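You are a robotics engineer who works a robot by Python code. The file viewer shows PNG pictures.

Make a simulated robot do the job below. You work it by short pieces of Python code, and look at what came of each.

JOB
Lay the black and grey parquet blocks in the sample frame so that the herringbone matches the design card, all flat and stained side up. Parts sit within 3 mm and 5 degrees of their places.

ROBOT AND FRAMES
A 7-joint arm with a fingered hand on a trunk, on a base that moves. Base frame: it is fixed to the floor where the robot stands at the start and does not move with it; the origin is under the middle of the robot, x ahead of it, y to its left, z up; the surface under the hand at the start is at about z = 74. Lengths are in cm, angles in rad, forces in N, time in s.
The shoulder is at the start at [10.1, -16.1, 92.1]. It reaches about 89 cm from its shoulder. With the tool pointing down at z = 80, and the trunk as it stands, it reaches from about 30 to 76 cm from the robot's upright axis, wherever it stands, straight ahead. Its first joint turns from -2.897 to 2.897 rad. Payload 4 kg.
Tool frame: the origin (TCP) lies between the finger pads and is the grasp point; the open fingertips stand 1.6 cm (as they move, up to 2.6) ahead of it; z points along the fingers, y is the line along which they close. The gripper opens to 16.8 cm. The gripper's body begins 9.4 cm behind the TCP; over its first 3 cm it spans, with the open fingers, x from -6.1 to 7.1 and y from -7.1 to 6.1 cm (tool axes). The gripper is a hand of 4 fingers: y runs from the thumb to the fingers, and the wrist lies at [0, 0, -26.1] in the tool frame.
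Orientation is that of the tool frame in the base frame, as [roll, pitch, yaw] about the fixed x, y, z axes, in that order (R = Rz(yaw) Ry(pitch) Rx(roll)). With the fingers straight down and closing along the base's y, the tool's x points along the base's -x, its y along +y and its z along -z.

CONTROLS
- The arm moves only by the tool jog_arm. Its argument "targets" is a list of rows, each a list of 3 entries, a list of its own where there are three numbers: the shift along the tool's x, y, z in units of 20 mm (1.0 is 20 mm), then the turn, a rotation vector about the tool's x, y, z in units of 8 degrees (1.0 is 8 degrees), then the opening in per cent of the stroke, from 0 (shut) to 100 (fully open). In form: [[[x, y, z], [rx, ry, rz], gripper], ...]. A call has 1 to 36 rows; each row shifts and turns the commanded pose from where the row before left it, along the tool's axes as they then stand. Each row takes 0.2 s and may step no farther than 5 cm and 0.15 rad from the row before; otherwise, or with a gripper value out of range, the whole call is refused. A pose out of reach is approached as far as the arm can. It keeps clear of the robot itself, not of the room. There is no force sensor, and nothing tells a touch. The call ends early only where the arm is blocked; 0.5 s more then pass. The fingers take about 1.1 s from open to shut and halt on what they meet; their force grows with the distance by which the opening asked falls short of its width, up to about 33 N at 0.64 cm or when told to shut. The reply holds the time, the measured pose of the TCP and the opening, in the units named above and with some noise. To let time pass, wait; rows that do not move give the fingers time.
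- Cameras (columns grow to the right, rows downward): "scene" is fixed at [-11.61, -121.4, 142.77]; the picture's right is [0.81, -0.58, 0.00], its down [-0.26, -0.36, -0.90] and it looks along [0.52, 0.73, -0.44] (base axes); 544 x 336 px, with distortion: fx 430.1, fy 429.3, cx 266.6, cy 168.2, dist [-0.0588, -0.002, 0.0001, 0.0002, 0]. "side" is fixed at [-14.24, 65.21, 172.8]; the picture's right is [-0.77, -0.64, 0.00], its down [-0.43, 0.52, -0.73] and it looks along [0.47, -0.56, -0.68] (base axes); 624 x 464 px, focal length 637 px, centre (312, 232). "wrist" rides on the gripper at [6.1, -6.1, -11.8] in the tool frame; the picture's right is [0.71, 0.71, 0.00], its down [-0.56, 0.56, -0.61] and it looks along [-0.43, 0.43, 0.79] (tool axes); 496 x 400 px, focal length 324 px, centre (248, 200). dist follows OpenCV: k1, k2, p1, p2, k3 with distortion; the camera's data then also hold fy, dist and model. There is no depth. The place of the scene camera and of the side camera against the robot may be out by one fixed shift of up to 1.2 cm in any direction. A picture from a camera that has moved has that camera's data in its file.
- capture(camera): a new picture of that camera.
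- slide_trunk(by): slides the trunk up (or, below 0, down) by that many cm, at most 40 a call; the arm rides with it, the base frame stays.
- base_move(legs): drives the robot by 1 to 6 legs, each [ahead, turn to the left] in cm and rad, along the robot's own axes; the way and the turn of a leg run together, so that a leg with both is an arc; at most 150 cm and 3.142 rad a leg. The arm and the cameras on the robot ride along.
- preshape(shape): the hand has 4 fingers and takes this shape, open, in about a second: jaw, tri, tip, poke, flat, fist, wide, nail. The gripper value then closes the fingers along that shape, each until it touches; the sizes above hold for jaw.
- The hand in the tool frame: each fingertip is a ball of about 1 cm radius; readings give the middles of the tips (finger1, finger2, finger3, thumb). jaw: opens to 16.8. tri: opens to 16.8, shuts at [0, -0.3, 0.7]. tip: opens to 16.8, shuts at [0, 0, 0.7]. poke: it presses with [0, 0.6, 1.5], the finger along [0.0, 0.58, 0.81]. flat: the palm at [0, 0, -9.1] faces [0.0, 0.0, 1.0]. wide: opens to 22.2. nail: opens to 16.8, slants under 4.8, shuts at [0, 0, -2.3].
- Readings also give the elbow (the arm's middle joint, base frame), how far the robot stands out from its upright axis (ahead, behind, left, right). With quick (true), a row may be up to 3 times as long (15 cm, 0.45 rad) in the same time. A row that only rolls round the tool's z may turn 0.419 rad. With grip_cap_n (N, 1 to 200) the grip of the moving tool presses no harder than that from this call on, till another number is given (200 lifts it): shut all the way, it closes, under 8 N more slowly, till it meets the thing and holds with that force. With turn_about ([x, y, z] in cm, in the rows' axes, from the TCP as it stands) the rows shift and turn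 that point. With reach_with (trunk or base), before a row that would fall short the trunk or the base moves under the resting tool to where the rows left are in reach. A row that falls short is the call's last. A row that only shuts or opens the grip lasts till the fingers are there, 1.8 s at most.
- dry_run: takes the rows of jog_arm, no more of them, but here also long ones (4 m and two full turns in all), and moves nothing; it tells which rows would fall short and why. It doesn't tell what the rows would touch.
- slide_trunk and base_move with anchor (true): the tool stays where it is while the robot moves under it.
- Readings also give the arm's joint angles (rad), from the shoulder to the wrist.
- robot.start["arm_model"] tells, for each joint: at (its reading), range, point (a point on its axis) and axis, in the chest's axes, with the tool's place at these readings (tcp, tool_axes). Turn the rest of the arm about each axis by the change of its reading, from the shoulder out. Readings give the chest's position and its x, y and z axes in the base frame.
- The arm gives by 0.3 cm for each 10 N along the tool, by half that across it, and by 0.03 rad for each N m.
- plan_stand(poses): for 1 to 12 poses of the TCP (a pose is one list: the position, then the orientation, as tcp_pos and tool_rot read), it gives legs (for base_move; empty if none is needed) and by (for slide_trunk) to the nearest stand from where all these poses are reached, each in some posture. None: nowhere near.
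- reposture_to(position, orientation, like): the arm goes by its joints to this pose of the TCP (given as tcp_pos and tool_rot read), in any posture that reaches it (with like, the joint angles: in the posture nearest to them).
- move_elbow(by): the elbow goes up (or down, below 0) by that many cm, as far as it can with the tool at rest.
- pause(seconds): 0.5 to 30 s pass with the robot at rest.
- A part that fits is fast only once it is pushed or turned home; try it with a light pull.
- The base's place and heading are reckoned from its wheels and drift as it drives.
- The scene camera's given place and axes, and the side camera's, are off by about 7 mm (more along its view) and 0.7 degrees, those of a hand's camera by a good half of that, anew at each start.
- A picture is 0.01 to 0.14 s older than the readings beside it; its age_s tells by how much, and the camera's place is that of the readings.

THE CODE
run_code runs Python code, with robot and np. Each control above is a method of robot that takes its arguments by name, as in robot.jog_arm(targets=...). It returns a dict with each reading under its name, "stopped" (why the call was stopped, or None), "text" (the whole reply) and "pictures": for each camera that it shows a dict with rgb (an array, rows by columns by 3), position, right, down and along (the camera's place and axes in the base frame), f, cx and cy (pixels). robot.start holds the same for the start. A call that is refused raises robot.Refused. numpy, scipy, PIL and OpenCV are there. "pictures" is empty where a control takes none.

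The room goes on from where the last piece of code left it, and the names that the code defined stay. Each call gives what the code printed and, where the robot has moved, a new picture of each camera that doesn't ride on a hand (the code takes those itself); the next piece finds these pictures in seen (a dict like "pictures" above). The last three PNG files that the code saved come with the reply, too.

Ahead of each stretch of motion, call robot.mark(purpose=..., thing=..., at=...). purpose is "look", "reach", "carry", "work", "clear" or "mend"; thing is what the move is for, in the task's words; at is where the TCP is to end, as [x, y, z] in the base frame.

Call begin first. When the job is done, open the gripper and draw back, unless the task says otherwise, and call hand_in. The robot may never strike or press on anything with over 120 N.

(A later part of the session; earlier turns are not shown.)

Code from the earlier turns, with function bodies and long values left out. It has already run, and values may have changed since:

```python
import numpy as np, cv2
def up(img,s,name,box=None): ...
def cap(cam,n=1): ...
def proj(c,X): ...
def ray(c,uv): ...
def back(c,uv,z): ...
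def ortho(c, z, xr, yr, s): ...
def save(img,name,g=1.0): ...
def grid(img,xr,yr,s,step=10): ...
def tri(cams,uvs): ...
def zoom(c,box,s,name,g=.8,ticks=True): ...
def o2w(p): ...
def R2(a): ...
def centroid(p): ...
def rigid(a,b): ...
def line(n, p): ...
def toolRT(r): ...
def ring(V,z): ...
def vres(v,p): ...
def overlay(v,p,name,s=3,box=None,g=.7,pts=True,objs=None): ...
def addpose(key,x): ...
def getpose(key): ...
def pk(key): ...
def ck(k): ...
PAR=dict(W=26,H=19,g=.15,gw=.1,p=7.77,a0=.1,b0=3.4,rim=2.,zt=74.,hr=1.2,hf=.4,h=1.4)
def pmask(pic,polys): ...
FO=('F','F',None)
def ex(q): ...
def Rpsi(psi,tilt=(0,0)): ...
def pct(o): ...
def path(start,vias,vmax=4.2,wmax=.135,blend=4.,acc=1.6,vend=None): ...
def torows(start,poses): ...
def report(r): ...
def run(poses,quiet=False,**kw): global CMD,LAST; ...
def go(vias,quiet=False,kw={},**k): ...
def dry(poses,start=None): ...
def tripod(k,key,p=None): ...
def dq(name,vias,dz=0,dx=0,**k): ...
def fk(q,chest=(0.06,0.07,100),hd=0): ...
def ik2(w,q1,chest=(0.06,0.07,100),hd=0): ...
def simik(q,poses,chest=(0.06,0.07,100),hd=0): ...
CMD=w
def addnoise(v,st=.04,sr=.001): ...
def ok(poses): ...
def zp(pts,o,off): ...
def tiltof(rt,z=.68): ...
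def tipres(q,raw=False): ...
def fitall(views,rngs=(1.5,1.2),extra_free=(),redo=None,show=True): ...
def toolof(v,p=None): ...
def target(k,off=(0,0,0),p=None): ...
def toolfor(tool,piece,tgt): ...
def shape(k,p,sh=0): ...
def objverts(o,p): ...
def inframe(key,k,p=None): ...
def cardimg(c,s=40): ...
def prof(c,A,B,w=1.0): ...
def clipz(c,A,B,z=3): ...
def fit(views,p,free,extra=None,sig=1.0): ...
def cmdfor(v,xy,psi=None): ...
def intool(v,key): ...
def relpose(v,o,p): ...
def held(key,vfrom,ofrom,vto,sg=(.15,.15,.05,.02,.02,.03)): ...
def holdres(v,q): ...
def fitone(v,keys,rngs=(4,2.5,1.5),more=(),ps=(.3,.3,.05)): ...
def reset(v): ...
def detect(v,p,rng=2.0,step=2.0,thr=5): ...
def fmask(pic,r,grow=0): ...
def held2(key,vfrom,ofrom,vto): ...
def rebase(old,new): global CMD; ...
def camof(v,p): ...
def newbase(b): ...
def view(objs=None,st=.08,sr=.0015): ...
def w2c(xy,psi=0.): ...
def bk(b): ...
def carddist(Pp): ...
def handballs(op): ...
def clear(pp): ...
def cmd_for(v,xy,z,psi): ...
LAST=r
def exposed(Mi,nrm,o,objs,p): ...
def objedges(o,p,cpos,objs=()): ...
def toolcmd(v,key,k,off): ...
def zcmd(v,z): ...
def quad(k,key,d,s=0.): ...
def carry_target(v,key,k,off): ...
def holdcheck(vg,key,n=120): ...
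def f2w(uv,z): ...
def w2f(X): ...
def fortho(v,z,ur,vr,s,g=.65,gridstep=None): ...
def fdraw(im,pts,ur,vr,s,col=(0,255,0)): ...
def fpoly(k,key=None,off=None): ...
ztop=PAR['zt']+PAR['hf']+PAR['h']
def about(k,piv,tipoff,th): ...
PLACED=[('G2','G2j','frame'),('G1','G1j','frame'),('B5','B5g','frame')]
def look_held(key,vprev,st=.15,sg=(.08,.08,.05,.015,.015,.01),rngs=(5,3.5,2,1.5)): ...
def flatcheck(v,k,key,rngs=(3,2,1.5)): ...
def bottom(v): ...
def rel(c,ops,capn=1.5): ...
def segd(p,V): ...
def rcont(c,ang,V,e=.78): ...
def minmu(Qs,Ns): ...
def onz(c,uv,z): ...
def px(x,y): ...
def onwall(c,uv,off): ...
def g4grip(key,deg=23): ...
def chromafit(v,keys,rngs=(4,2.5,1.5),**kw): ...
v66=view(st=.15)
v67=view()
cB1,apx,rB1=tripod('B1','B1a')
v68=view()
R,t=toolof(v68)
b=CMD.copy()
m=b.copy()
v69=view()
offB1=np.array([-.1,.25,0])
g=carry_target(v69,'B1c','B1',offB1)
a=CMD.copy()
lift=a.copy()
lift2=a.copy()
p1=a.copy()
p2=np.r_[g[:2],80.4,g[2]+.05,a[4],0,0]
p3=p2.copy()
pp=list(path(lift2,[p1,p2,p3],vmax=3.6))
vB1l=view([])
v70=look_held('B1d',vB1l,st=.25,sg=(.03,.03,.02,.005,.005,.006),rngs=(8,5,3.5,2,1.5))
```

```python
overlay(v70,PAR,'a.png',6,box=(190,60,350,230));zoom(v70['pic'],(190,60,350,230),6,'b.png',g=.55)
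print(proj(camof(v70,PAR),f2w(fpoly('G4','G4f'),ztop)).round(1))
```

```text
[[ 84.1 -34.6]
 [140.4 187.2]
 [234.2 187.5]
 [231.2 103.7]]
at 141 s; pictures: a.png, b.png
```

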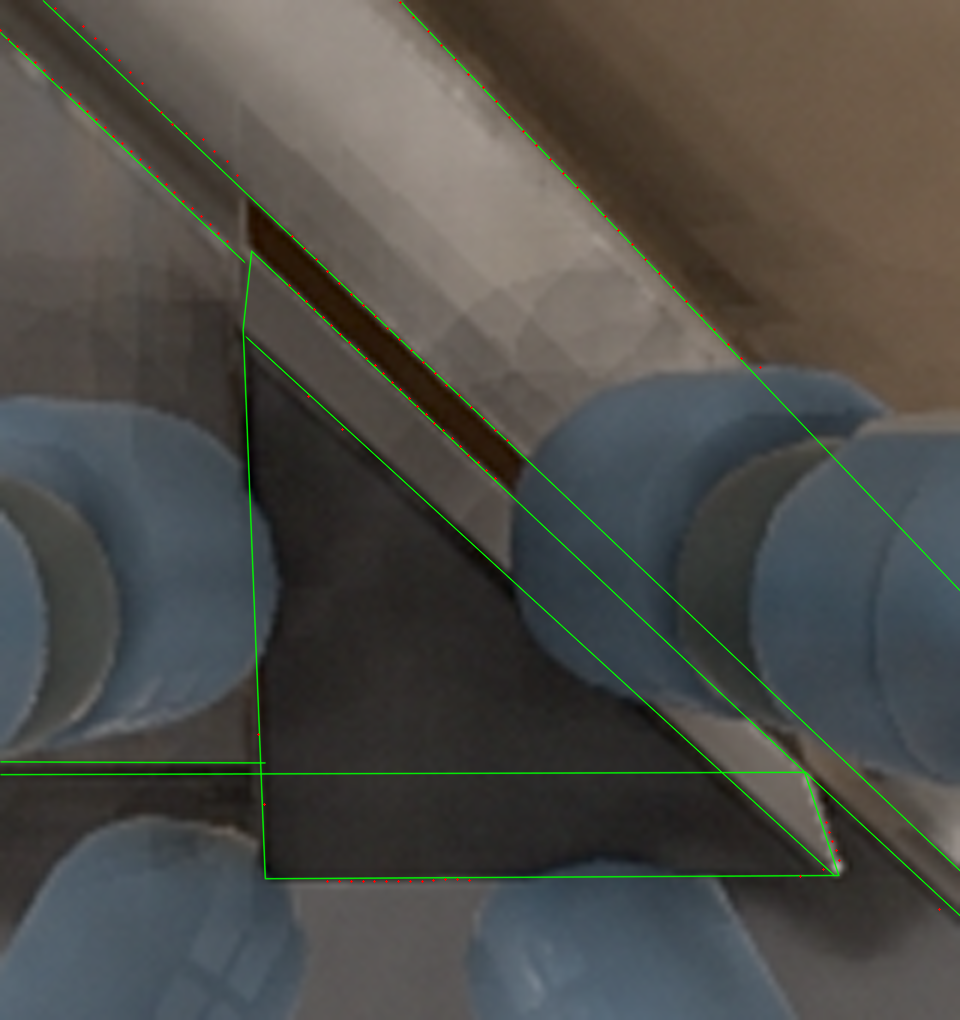

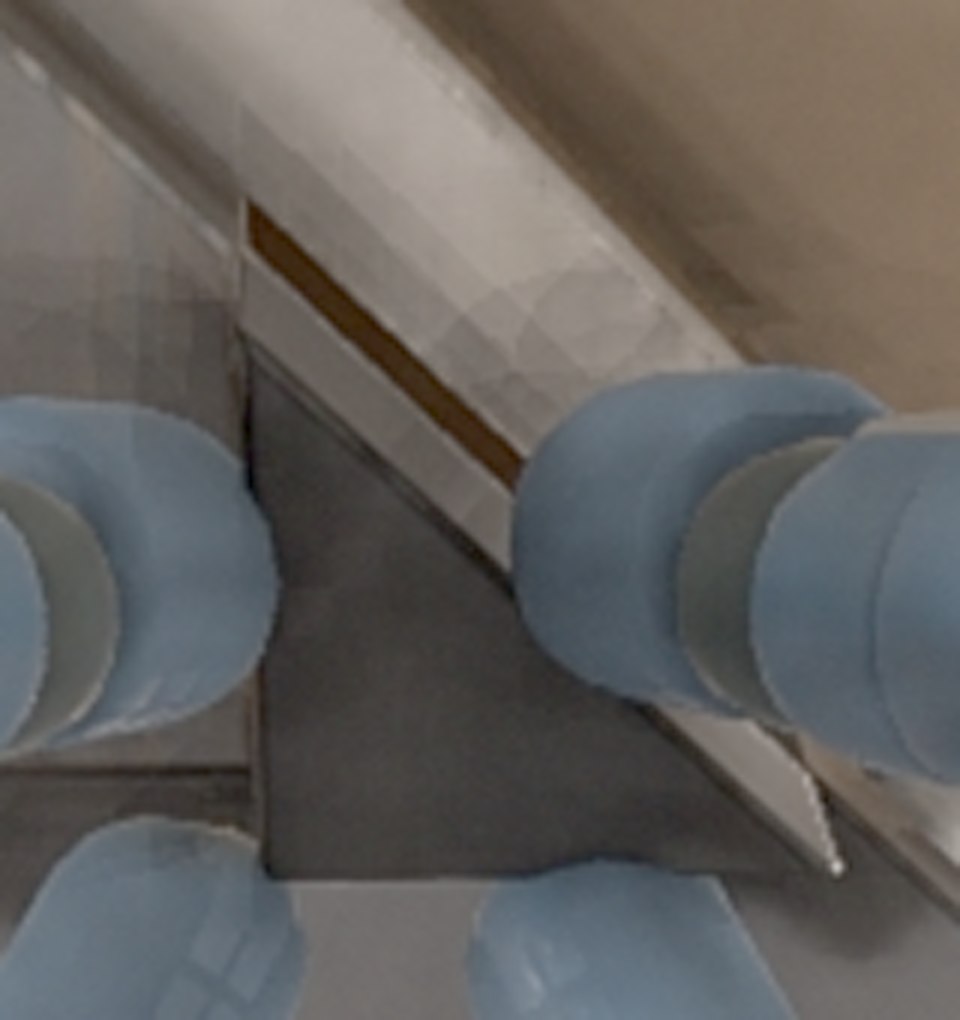

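```python
g1=toolcmd(v70,'B1d','B1',np.array([-.06,.16,0.]));offB1=np.array([-.08,-.17,0.]);g=toolcmd(v70,'B1d','B1',offB1);print(g1,g,CMD)
a=CMD.copy();m1=np.r_[g1[:2],78.85,g1[2],a[4],0,0];m2=m1.copy();m2[2]=78.35;b=np.r_[g[:2],78.33,g[2],a[4],0,0]
run([m1,m2,(m2+b)/2,b])
v71=look_held('B1e',v70,sg=(.03,.03,.02,.005,.005,.006),rngs=(5,3.5,2,1.5));overlay(v71,PAR,'a.png',6,box=(190,60,350,230));zoom(v71['pic'],(190,60,350,230),6,'b.png',g=.55);
```

```text
[ 54.76757654 -11.45764321   0.14774767] [ 54.43831006 -11.48736839   0.14774767] [ 54.70348128 -11.1684209   79.3          0.1437368    2.6          0.           0.        ]
t 142.5 stopped None tcp [ 54.31 -11.31  78.46] psi 0.1470 err [-0.13  0.18  0.13] [ 0.0036 -0.005   0.0008] open 3.59 
 tips [[2.82, 0.03, 0.63], [0.01, 2.53, 0.62], [-2.28, -0.04, 0.47], [0.0, -2.42, 0.63]] 
 q [0.262, -1.089, 0.635, 2.087, -0.003, 0.424, 1.642] chest [6.17, -2.28, 110.18]
W79 n 240 res 0.19 tool [ 54.167 -11.258  78.351] -cmd [-0.271  0.23   0.021] [ 0.004  -0.0047 -0.001 ]
  B1e pose [ 54.865 -11.024  -1.42 ] inframe [-0.025 -0.074 -0.002] z,rx,ry [2.16, -0.004, 0.02] sd [0.018, 0.078, 0.005]
   slip [ 0.004  0.01  -0.004 -0.     0.    -0.   ]
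[[11.68, 19.34, -0.21], [15.13, 15.88, -0.13], [18.59, 19.33, -0.2]]
at 142 s; pictures: scene, side, a.png, b.png
```

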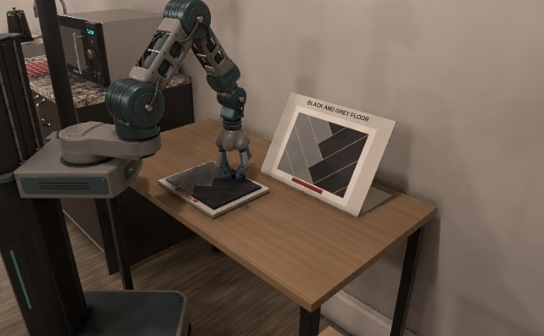

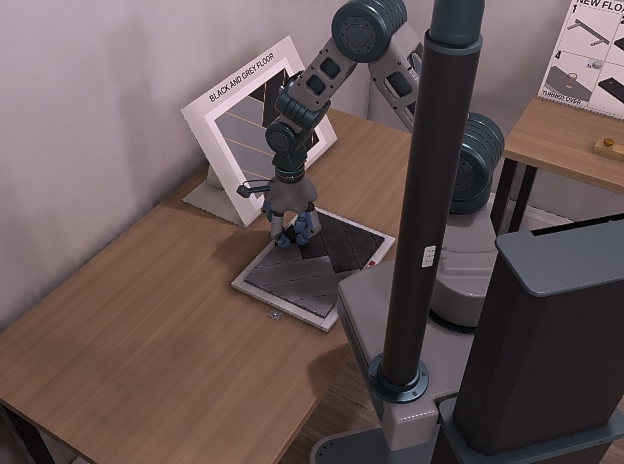

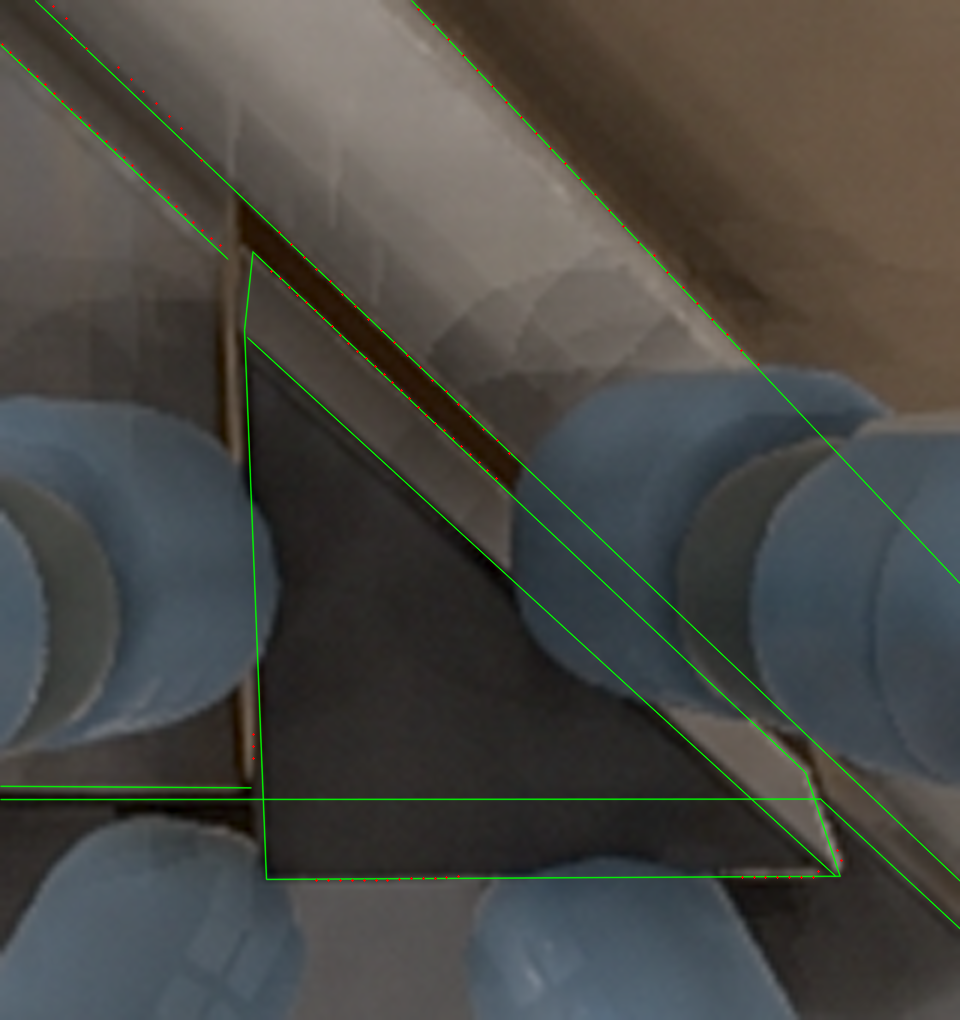

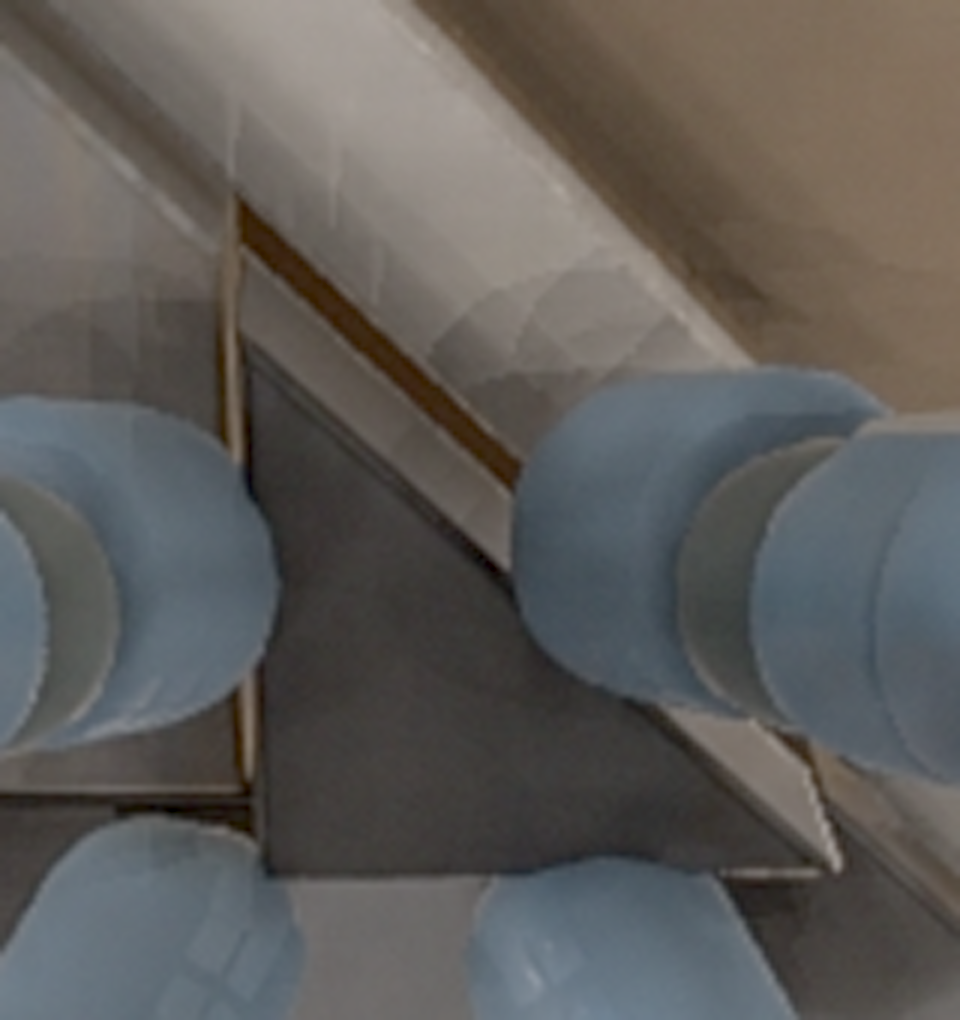

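```python
b=CMD.copy();b[:2]+=R2(PAR['F_a']-PAR['Sb_a'])@np.array([-.11,-.10]);b[2]-=.04
run([b])
v72=look_held('B1f',v71,sg=(.03,.03,.02,.005,.005,.006),rngs=(4,3,2,1.5));zoom(v72['pic'],(190,60,350,230),6,'b.png',g=.55);
```

```text
t 143.2 stopped None tcp [ 54.1  -11.17  78.33] psi 0.1470 err [-0.22  0.22  0.04] [ 0.0036 -0.005   0.0008] open 3.58 
 tips [[2.82, 0.03, 0.63], [0.08, 2.55, 0.57], [-2.28, -0.04, 0.47], [0.0, -2.42, 0.63]] 
 q [0.262, -1.093, 0.634, 2.091, -0.003, 0.421, 1.644] chest [6.17, -2.28, 110.18]
W80 n 238 res 0.2 tool [ 54.06  -11.106  78.369] -cmd [-0.262  0.287  0.079] [ 0.0027 -0.006  -0.0005]
  B1f pose [ 54.769 -10.86   -1.418] inframe [-0.202 -0.144  0.   ] z,rx,ry [2.171, -0.005, 0.021] sd [0.018, 0.089, 0.005]
   slip [ 0.015 -0.013  0.006  0.    -0.    -0.002]
[[11.5, 19.27, -0.2], [14.96, 15.81, -0.12], [18.41, 19.27, -0.19]]
at 143 s; pictures: scene, side, b.png
```

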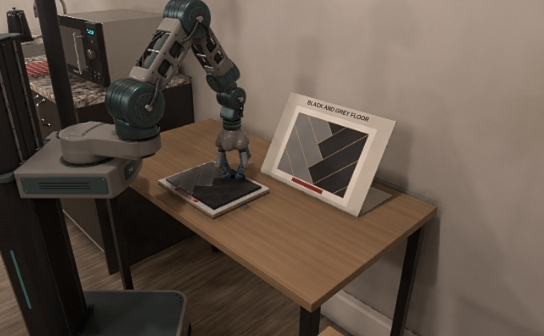

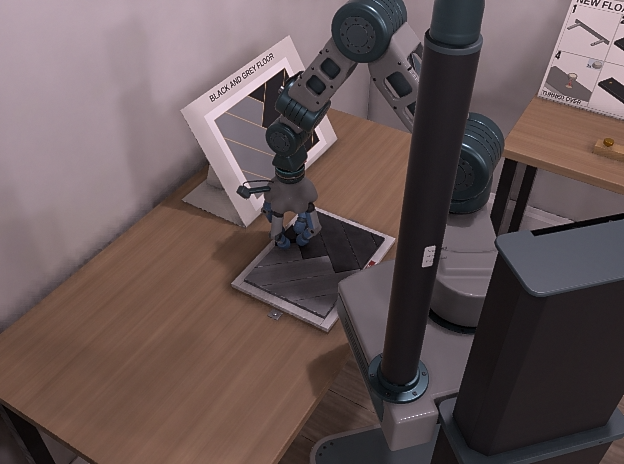

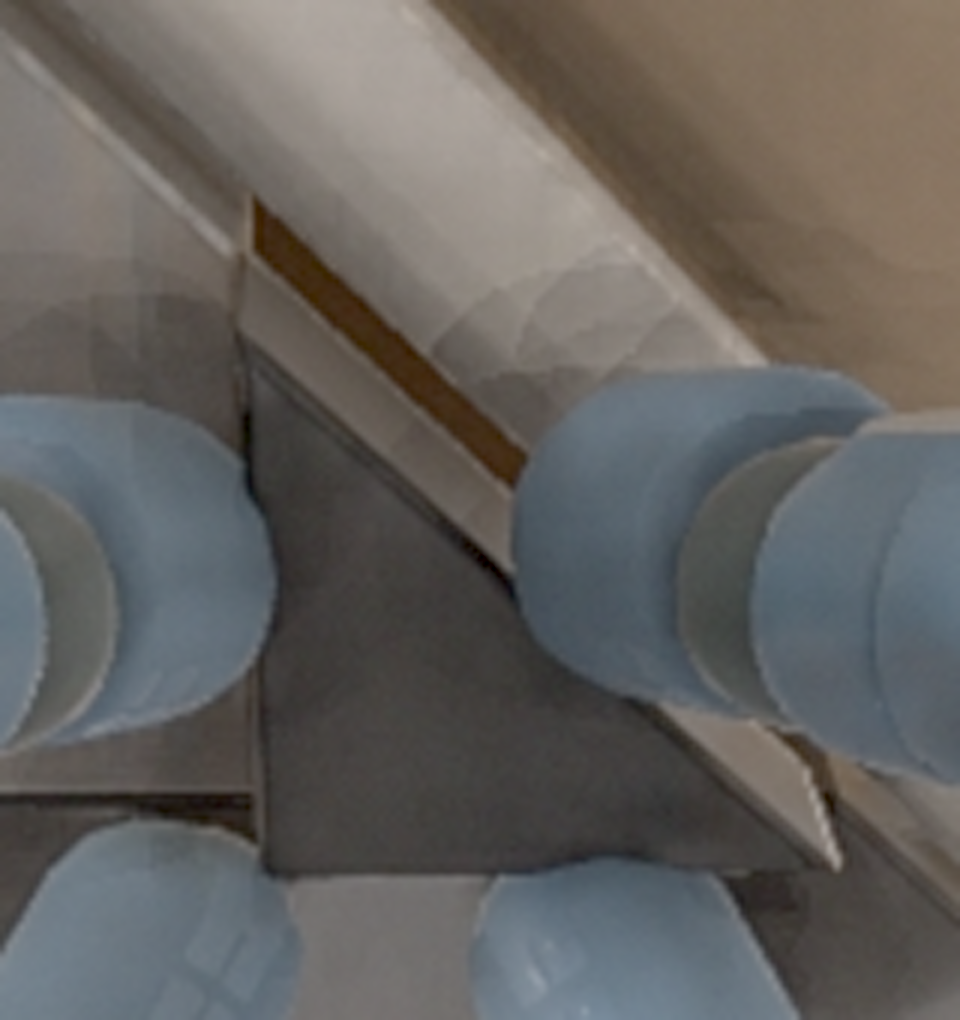

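```python
robot.mark(purpose='clear',thing='small black triangle block',at=list(CMD[:3]))
rel(CMD.copy(),[2.6,2.95,3.3,3.65,4.0,5.2])
v73=view(st=.15);addpose('B1g',target('B1',np.array([-.12,-.1,0])));v73['objs']=[FO,('B1','B1g','frame')]+PLACED;fitone(v73,['B1g'],(4,2.5,1.5),ps=(.2,.2,.03))
print(fpoly('B1','B1g').round(2).tolist());overlay(v73,PAR,'a.png',2);zoom(v73['pic'],(190,60,350,230),6,'b.png',g=.55);
```

```text
t 145.0 stopped None tcp [ 54.1  -11.17  78.34] psi 0.1470 err [-0.22  0.22  0.05] [ 0.0036 -0.005   0.0008] open 5.21 
 tips [[3.45, -0.05, 0.66], [0.03, 3.48, 0.64], [-3.49, 0.0, 0.61], [0.06, -3.48, 0.68]] 
 q [0.262, -1.093, 0.634, 2.091, -0.003, 0.422, 1.644] chest [6.17, -2.28, 110.18]
W81 n 260 res 0.19 tool [ 54.057 -11.063  78.411] -cmd [-0.266  0.331  0.121] [ 0.0031 -0.0063 -0.0002]
  B1g pose [ 54.716 -10.834  -1.413] inframe [-0.235 -0.192  0.005] z,rx,ry [0, 0, 0] sd [0.054, 0.096, 0.007]
[[11.46, 19.22], [14.93, 15.78], [18.37, 19.26]]
at 145 s; pictures: scene, side, a.png, b.png
```

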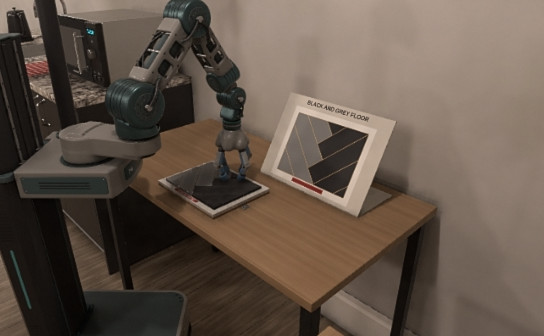

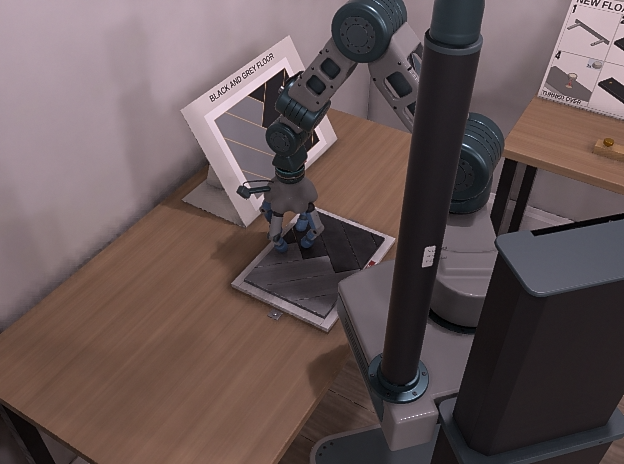

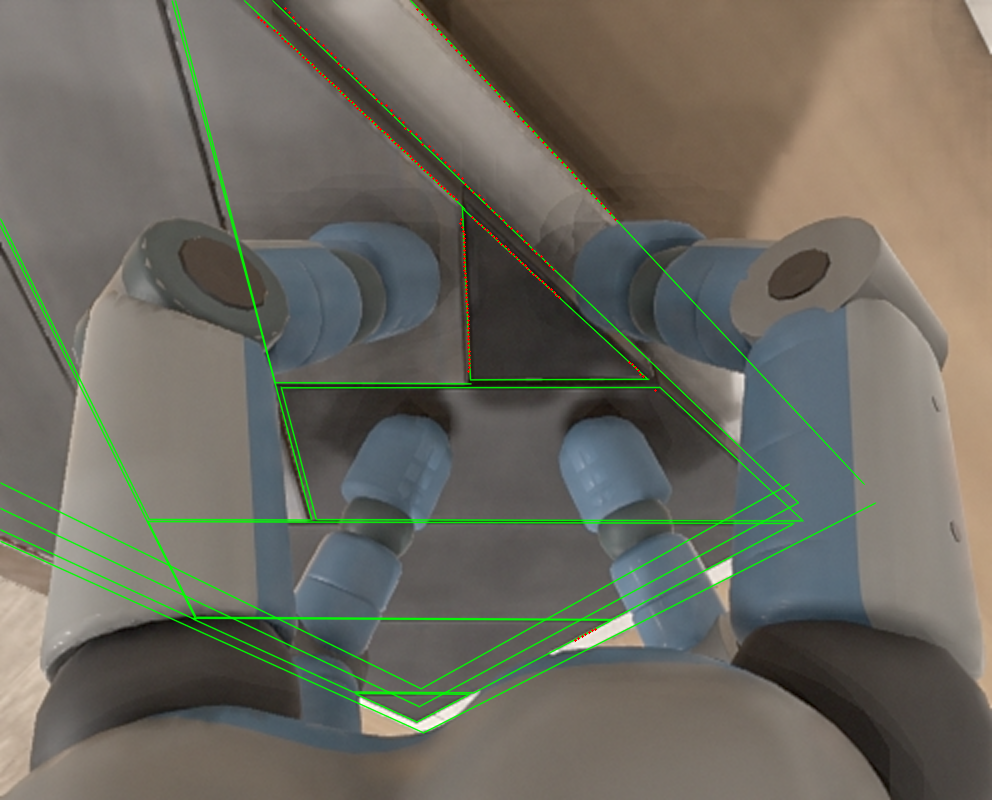

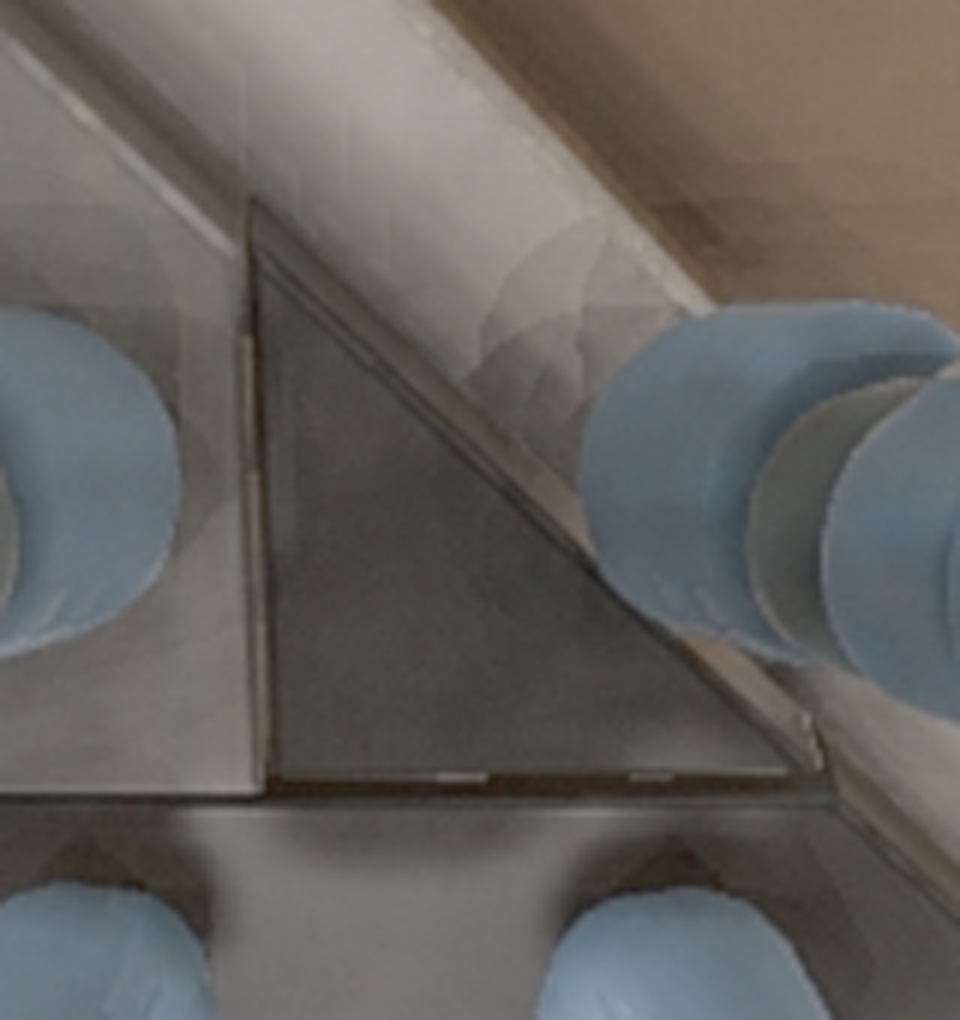

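```python
ALL=['G1','G2','B5','B4','B3','G3','B2','G4','B1']
def ov(v,ur,vr,s,name,g=.6,draw=True):
    im=fortho(v,ztop,ur,vr,s,g=g)
    if draw:
        for k in ALL:
            P_=fpoly(k)
            for i in range(len(P_)):
                a_,b_=P_[i],P_[(i+1)%len(P_)];L=np.linalg.norm(b_-a_)
                for t_ in np.arange(0,L-.3,1.2):fdraw(im,np.array([a_+(b_-a_)*t_/L,a_+(b_-a_)*(t_+.3)/L]),ur,vr,s)
    save(im,name)
ov(v73,(0,28),(3,22),42,'a.png');ov(v66,(-1,27),(3,22),42,'b.png')
```

```text
at 145 s; pictures: a.png, b.png
```

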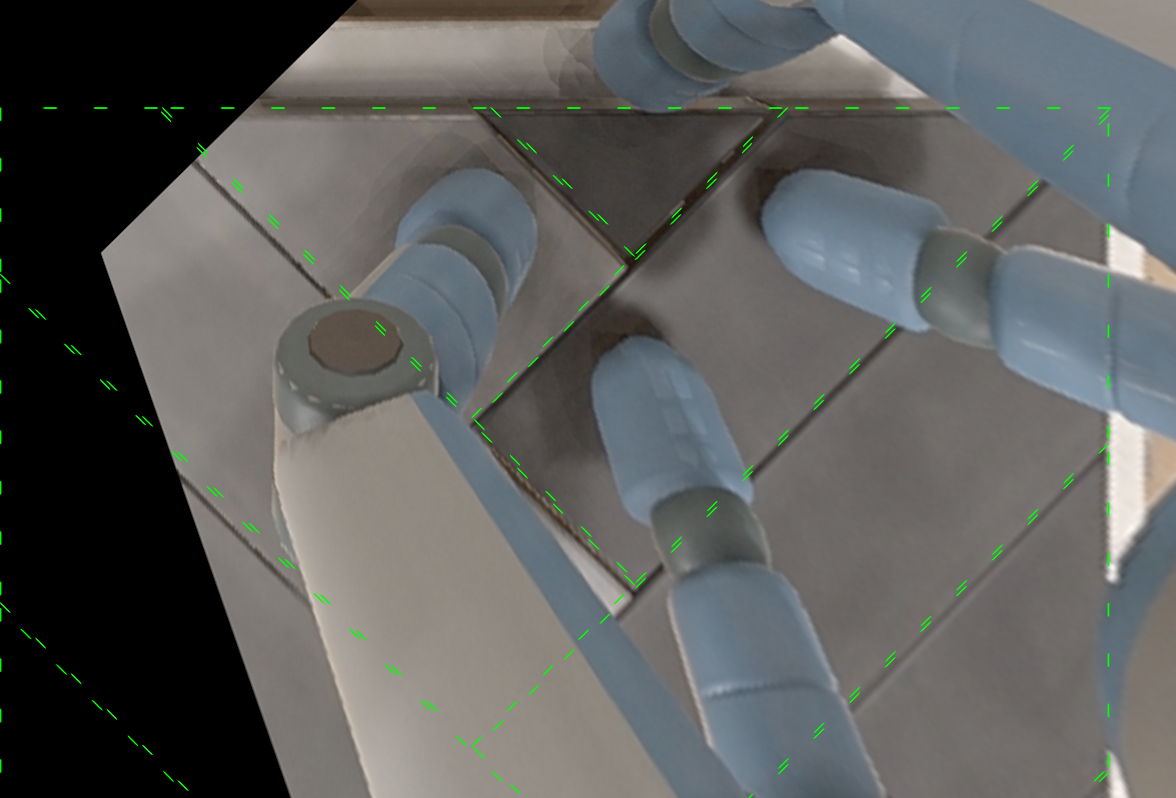

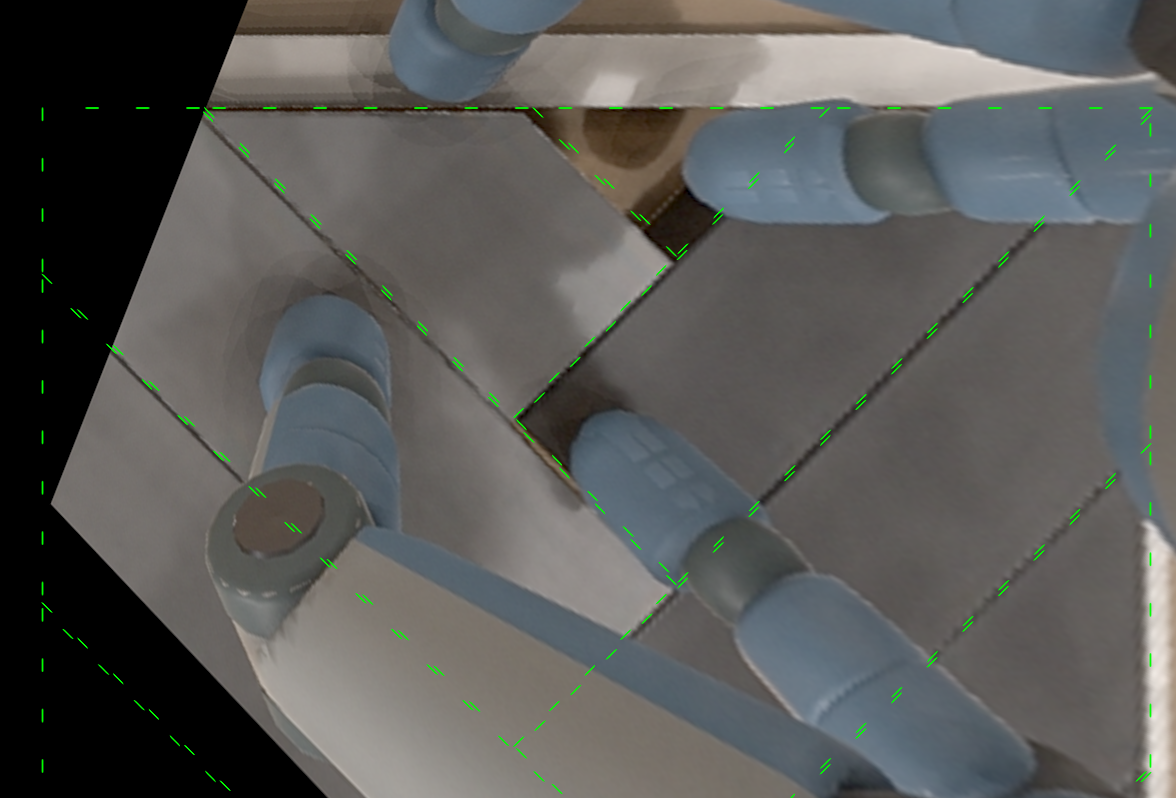

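```python
PLACED.append(('B1','B1g','frame'))
xy=f2w(np.array([[4.2,18.7]]),0)[0,:2];g=w2c(xy,.15);print(g)
a=CMD.copy();p1=a.copy();p1[2]=83;p1[4]=7;p2=np.r_[g[:2],99,a[3],16.8,0,0]
pp=list(path(a,[p1,p2]));print(len(pp));clear(pp);assert ok(pp)
robot.mark(purpose='clear',thing='finished sample frame',at=list(p2[:3]))
run(pp,grip_cap_n=30)
v74=view(st=.3,sr=.004);v74['objs']=[FO]+PLACED;fitone(v74,[],(5,3,2,1.5));overlay(v74,PAR,'a.png',2);save(v74['pic']['rgb'],'c.png');zoom(v74['pic'],(70,0,430,300),3,'b.png',g=.65);
```

```text
[54.11722207 -0.28631498  0.1483856 ]
9
card clearance (np.float64(8.1), 0, [6.7, 0.0, -5.1, 1.8]) table back edge 22.1
t 147.3 stopped None tcp [54.   -0.05 99.03] psi 0.1470 err [-0.12  0.24  0.03] [ 0.0016 -0.005   0.0008] open 16.7 
 tips [[9.39, 0.0, 0.57], [0.01, 9.44, 0.68], [-9.36, 0.04, 0.56], [0.05, -9.37, 0.65]] 
 q [0.03, -1.121, 0.12, 1.951, -0.009, 1.073, 1.913] chest [6.16, -2.28, 110.18]
Traceback (most recent call last):
  File "code121", line 8, in <module>
    v74=view(st=.3,sr=.004);v74['objs']=[FO]+PLACED;fitone(v74,[],(5,3,2,1.5));overlay(v74,PAR,'a.png',2);save(v74['pic']['rgb'],'c.png');zoom(v74['pic'],(70,0,430,300),3,'b.png',g=.65);
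  File "code48", line 23, in view
    v=_view(objs,st,sr);v['base']=BASE[0];return v
  File "code33", line 30, in view
    NV[0]+=1;W=cap('wrist');v=dict(name='W%d'%NV[0],kind='wrist',pic=W,mask=fmask(W,LAST),sep=4.5,nmax=200,objs=objs or [FO],cmd=CMD.copy(),rd={k:x for k,x in LAST.items() if k!='pictures'});addnoise(v,st,sr);ALL[v['name']]=v;return v
                                                                                                                                                                                                                 ~~~^^^^^^^^^^^
TypeError: list indices must be integers or slices, not str
at 147 s; pictures: scene, side
```

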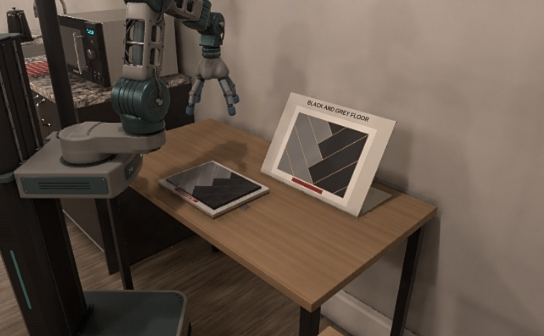

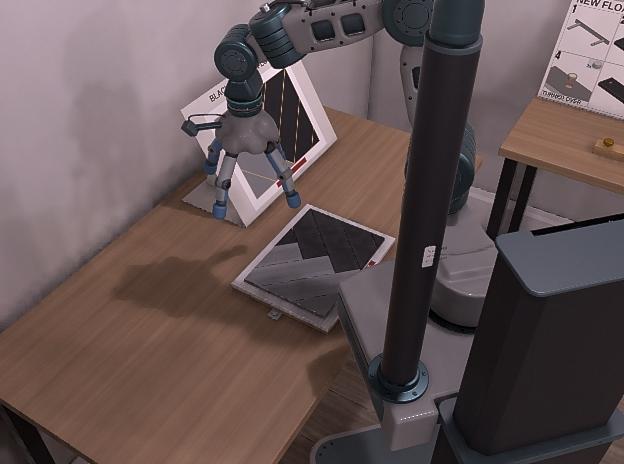

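```python
NAMES9=['G1','G2','B5','B4','B3','G3','B2','G4','B1'];ALL={}
def ov(v,ur,vr,s,name,g=.6,draw=True):
    im=fortho(v,ztop,ur,vr,s,g=g)
    if draw:
        for k in NAMES9:
            P_=fpoly(k)
            for i in range(len(P_)):
                a_,b_=P_[i],P_[(i+1)%len(P_)];L=np.linalg.norm(b_-a_)
                for t_ in np.arange(0,L-.3,1.5):fdraw(im,np.array([a_+(b_-a_)*t_/L,a_+(b_-a_)*(t_+.3)/L]),ur,vr,s)
    save(im,name)
v74=view(st=.3,sr=.004);v74['objs']=[FO]+PLACED;fitone(v74,[],(5,3,2,1.5));overlay(v74,PAR,'a.png',2);zoom(v74['pic'],(70,0,430,300),3,'b.png',g=.65);ov(v74,(-3,29.5),(-3,22.5),36,'c.png')
```

```text
W83 n 509 res 0.12 tool [53.989 -0.154 99.002] -cmd [-0.128  0.133  0.002] [ 0.0032 -0.0062  0.0026]
at 147 s; pictures: a.png, b.png, c.png
```

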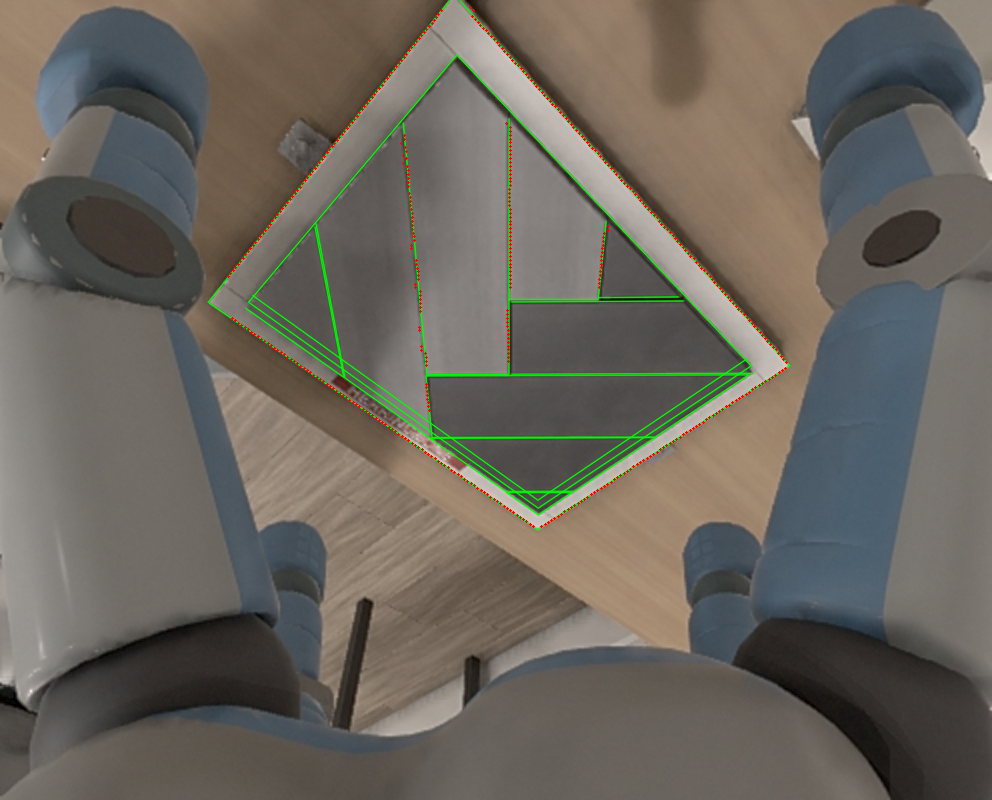

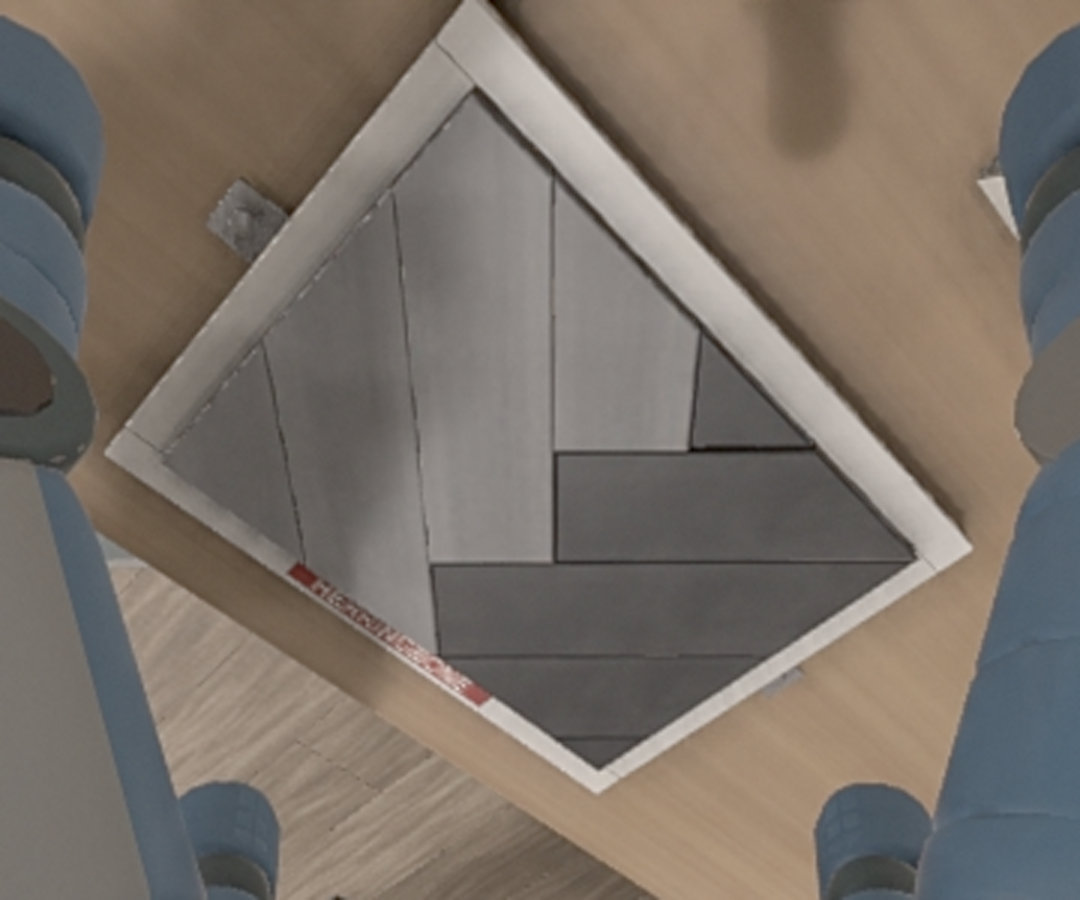

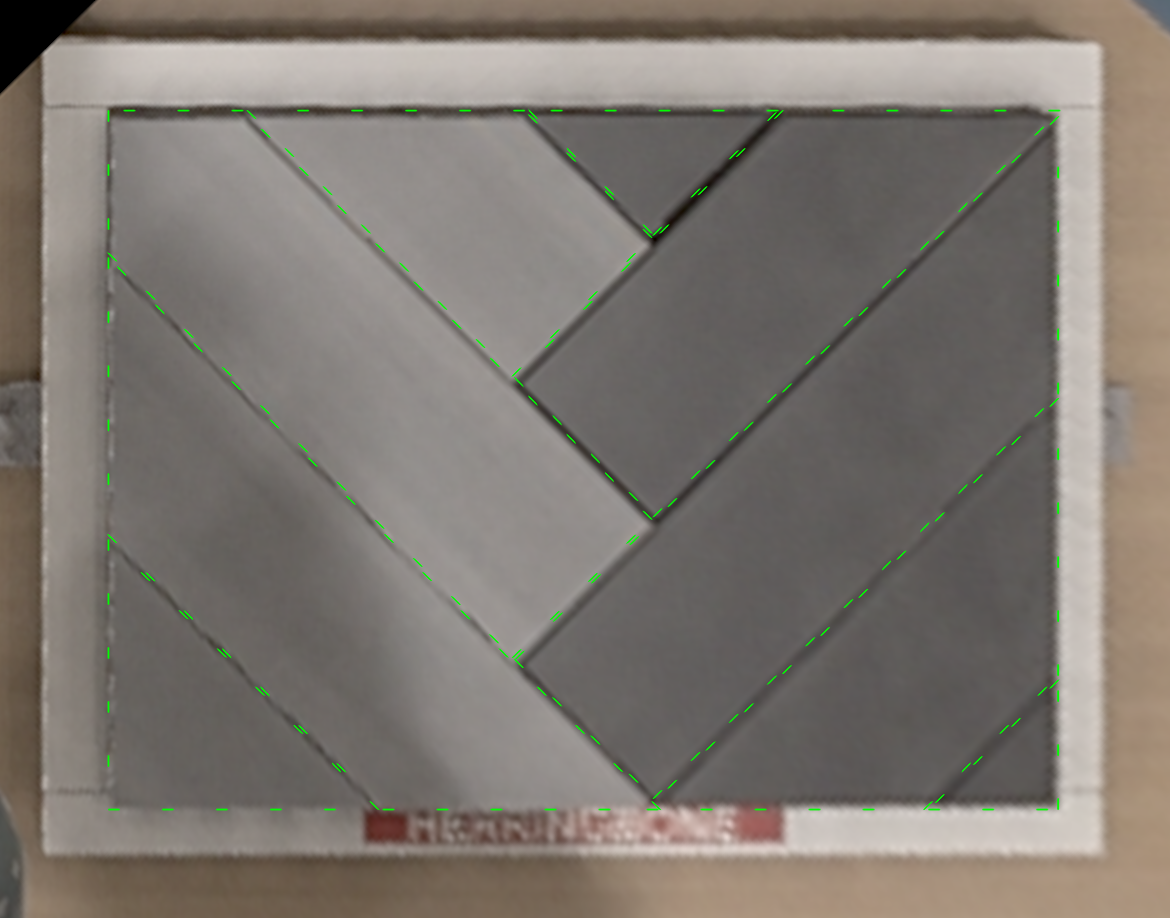

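```python
from scipy.ndimage import map_coordinates
cam=camof(v74,PAR);gray=v74['pic']['rgb'].astype(np.float32).mean(-1)
J={'G1|G2':((0.5,7.08),(7.08,.5)),'G2|G3':((.8,14.61),(10.8,4.61)),'G2|B3':((11.7,3.71),(14.6,.81)),'G3|G4':((4.6,18.64),(10.8,12.44)),'G3|B2':((11.7,11.54),(14.7,8.54)),'G4|B1':((12.2,18.86),(14.7,16.36)),
   'B5|B4':((23.2,.47),(25.9,3.17)),'B4|B3':((15.8,.9),(25.8,10.9)),'B3|G3':((11.7,4.63),(14.7,7.63)),'B3|B2':((15.6,8.53),(25.6,18.53)),'B2|G4':((11.7,12.45),(14.7,15.45)),'B2|B1':((15.6,16.35),(18.1,18.85))}
for nm,(a_,b_) in J.items():
    a_,b_=np.array(a_),np.array(b_);e=(b_-a_)/np.linalg.norm(b_-a_);n_=np.array([-e[1],e[0]]);n_*=np.sign(n_[1]);ss=np.arange(-.7,.701,.02);out=[]
    for t0,t1 in((0,.5),(.5,1)):
        ts=np.linspace(t0,t1,40);P_=a_+ts[:,None,None]*(b_-a_)+ss[None,:,None]*n_;uv=proj(cam,f2w(P_.reshape(-1,2),ztop))
        pr=map_coordinates(gray,[uv[:,1]-.5,uv[:,0]-.5],order=3).reshape(40,-1).mean(0);i=pr.argmin();lo,hi=pr[:10].mean(),pr[-10:].mean()
        base=np.where(np.arange(len(ss))<i,lo,hi);d=np.clip(1-pr/base,0,None)*(np.abs(ss-ss[i])<.3);out.append(((d*ss).sum()/d.sum()).round(2))
    print(nm,'joint shifted toward the back wall by',out)
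pc_=cap('scene');ps=cap('side')
zoom(pc_,(150,80,410,230),4.4,'a.png',g=.65);zoom(pc_,(152,152,277,224),9,'b.png',g=.6);zoom(ps,(222,195,405,340),6,'c.png',g=.65);
```

```text
G1|G2 joint shifted toward the back wall by [np.float64(-0.02), np.float64(-0.02)]
G2|G3 joint shifted toward the back wall by [np.float64(-0.08), np.float64(-0.07)]
G2|B3 joint shifted toward the back wall by [np.float64(-0.01), np.float64(-0.02)]
G3|G4 joint shifted toward the back wall by [np.float64(-0.17), np.float64(-0.16)]
G3|B2 joint shifted toward the back wall by [np.float64(-0.06), np.float64(-0.06)]
G4|B1 joint shifted toward the back wall by [np.float64(-0.16), np.float64(-0.15)]
B5|B4 joint shifted toward the back wall by [np.float64(-0.1), np.float64(-0.05)]
B4|B3 joint shifted toward the back wall by [np.float64(-0.09), np.float64(-0.07)]
B3|G3 joint shifted toward the back wall by [np.float64(-0.22), np.float64(-0.21)]
B3|B2 joint shifted toward the back wall by [np.float64(-0.13), np.float64(-0.15)]
B2|G4 joint shifted toward the back wall by [np.float64(-0.18), np.float64(-0.2)]
B2|B1 joint shifted toward the back wall by [np.float64(-0.06), np.float64(-0.06)]
at 147 s; pictures: a.png, b.png, c.png
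```

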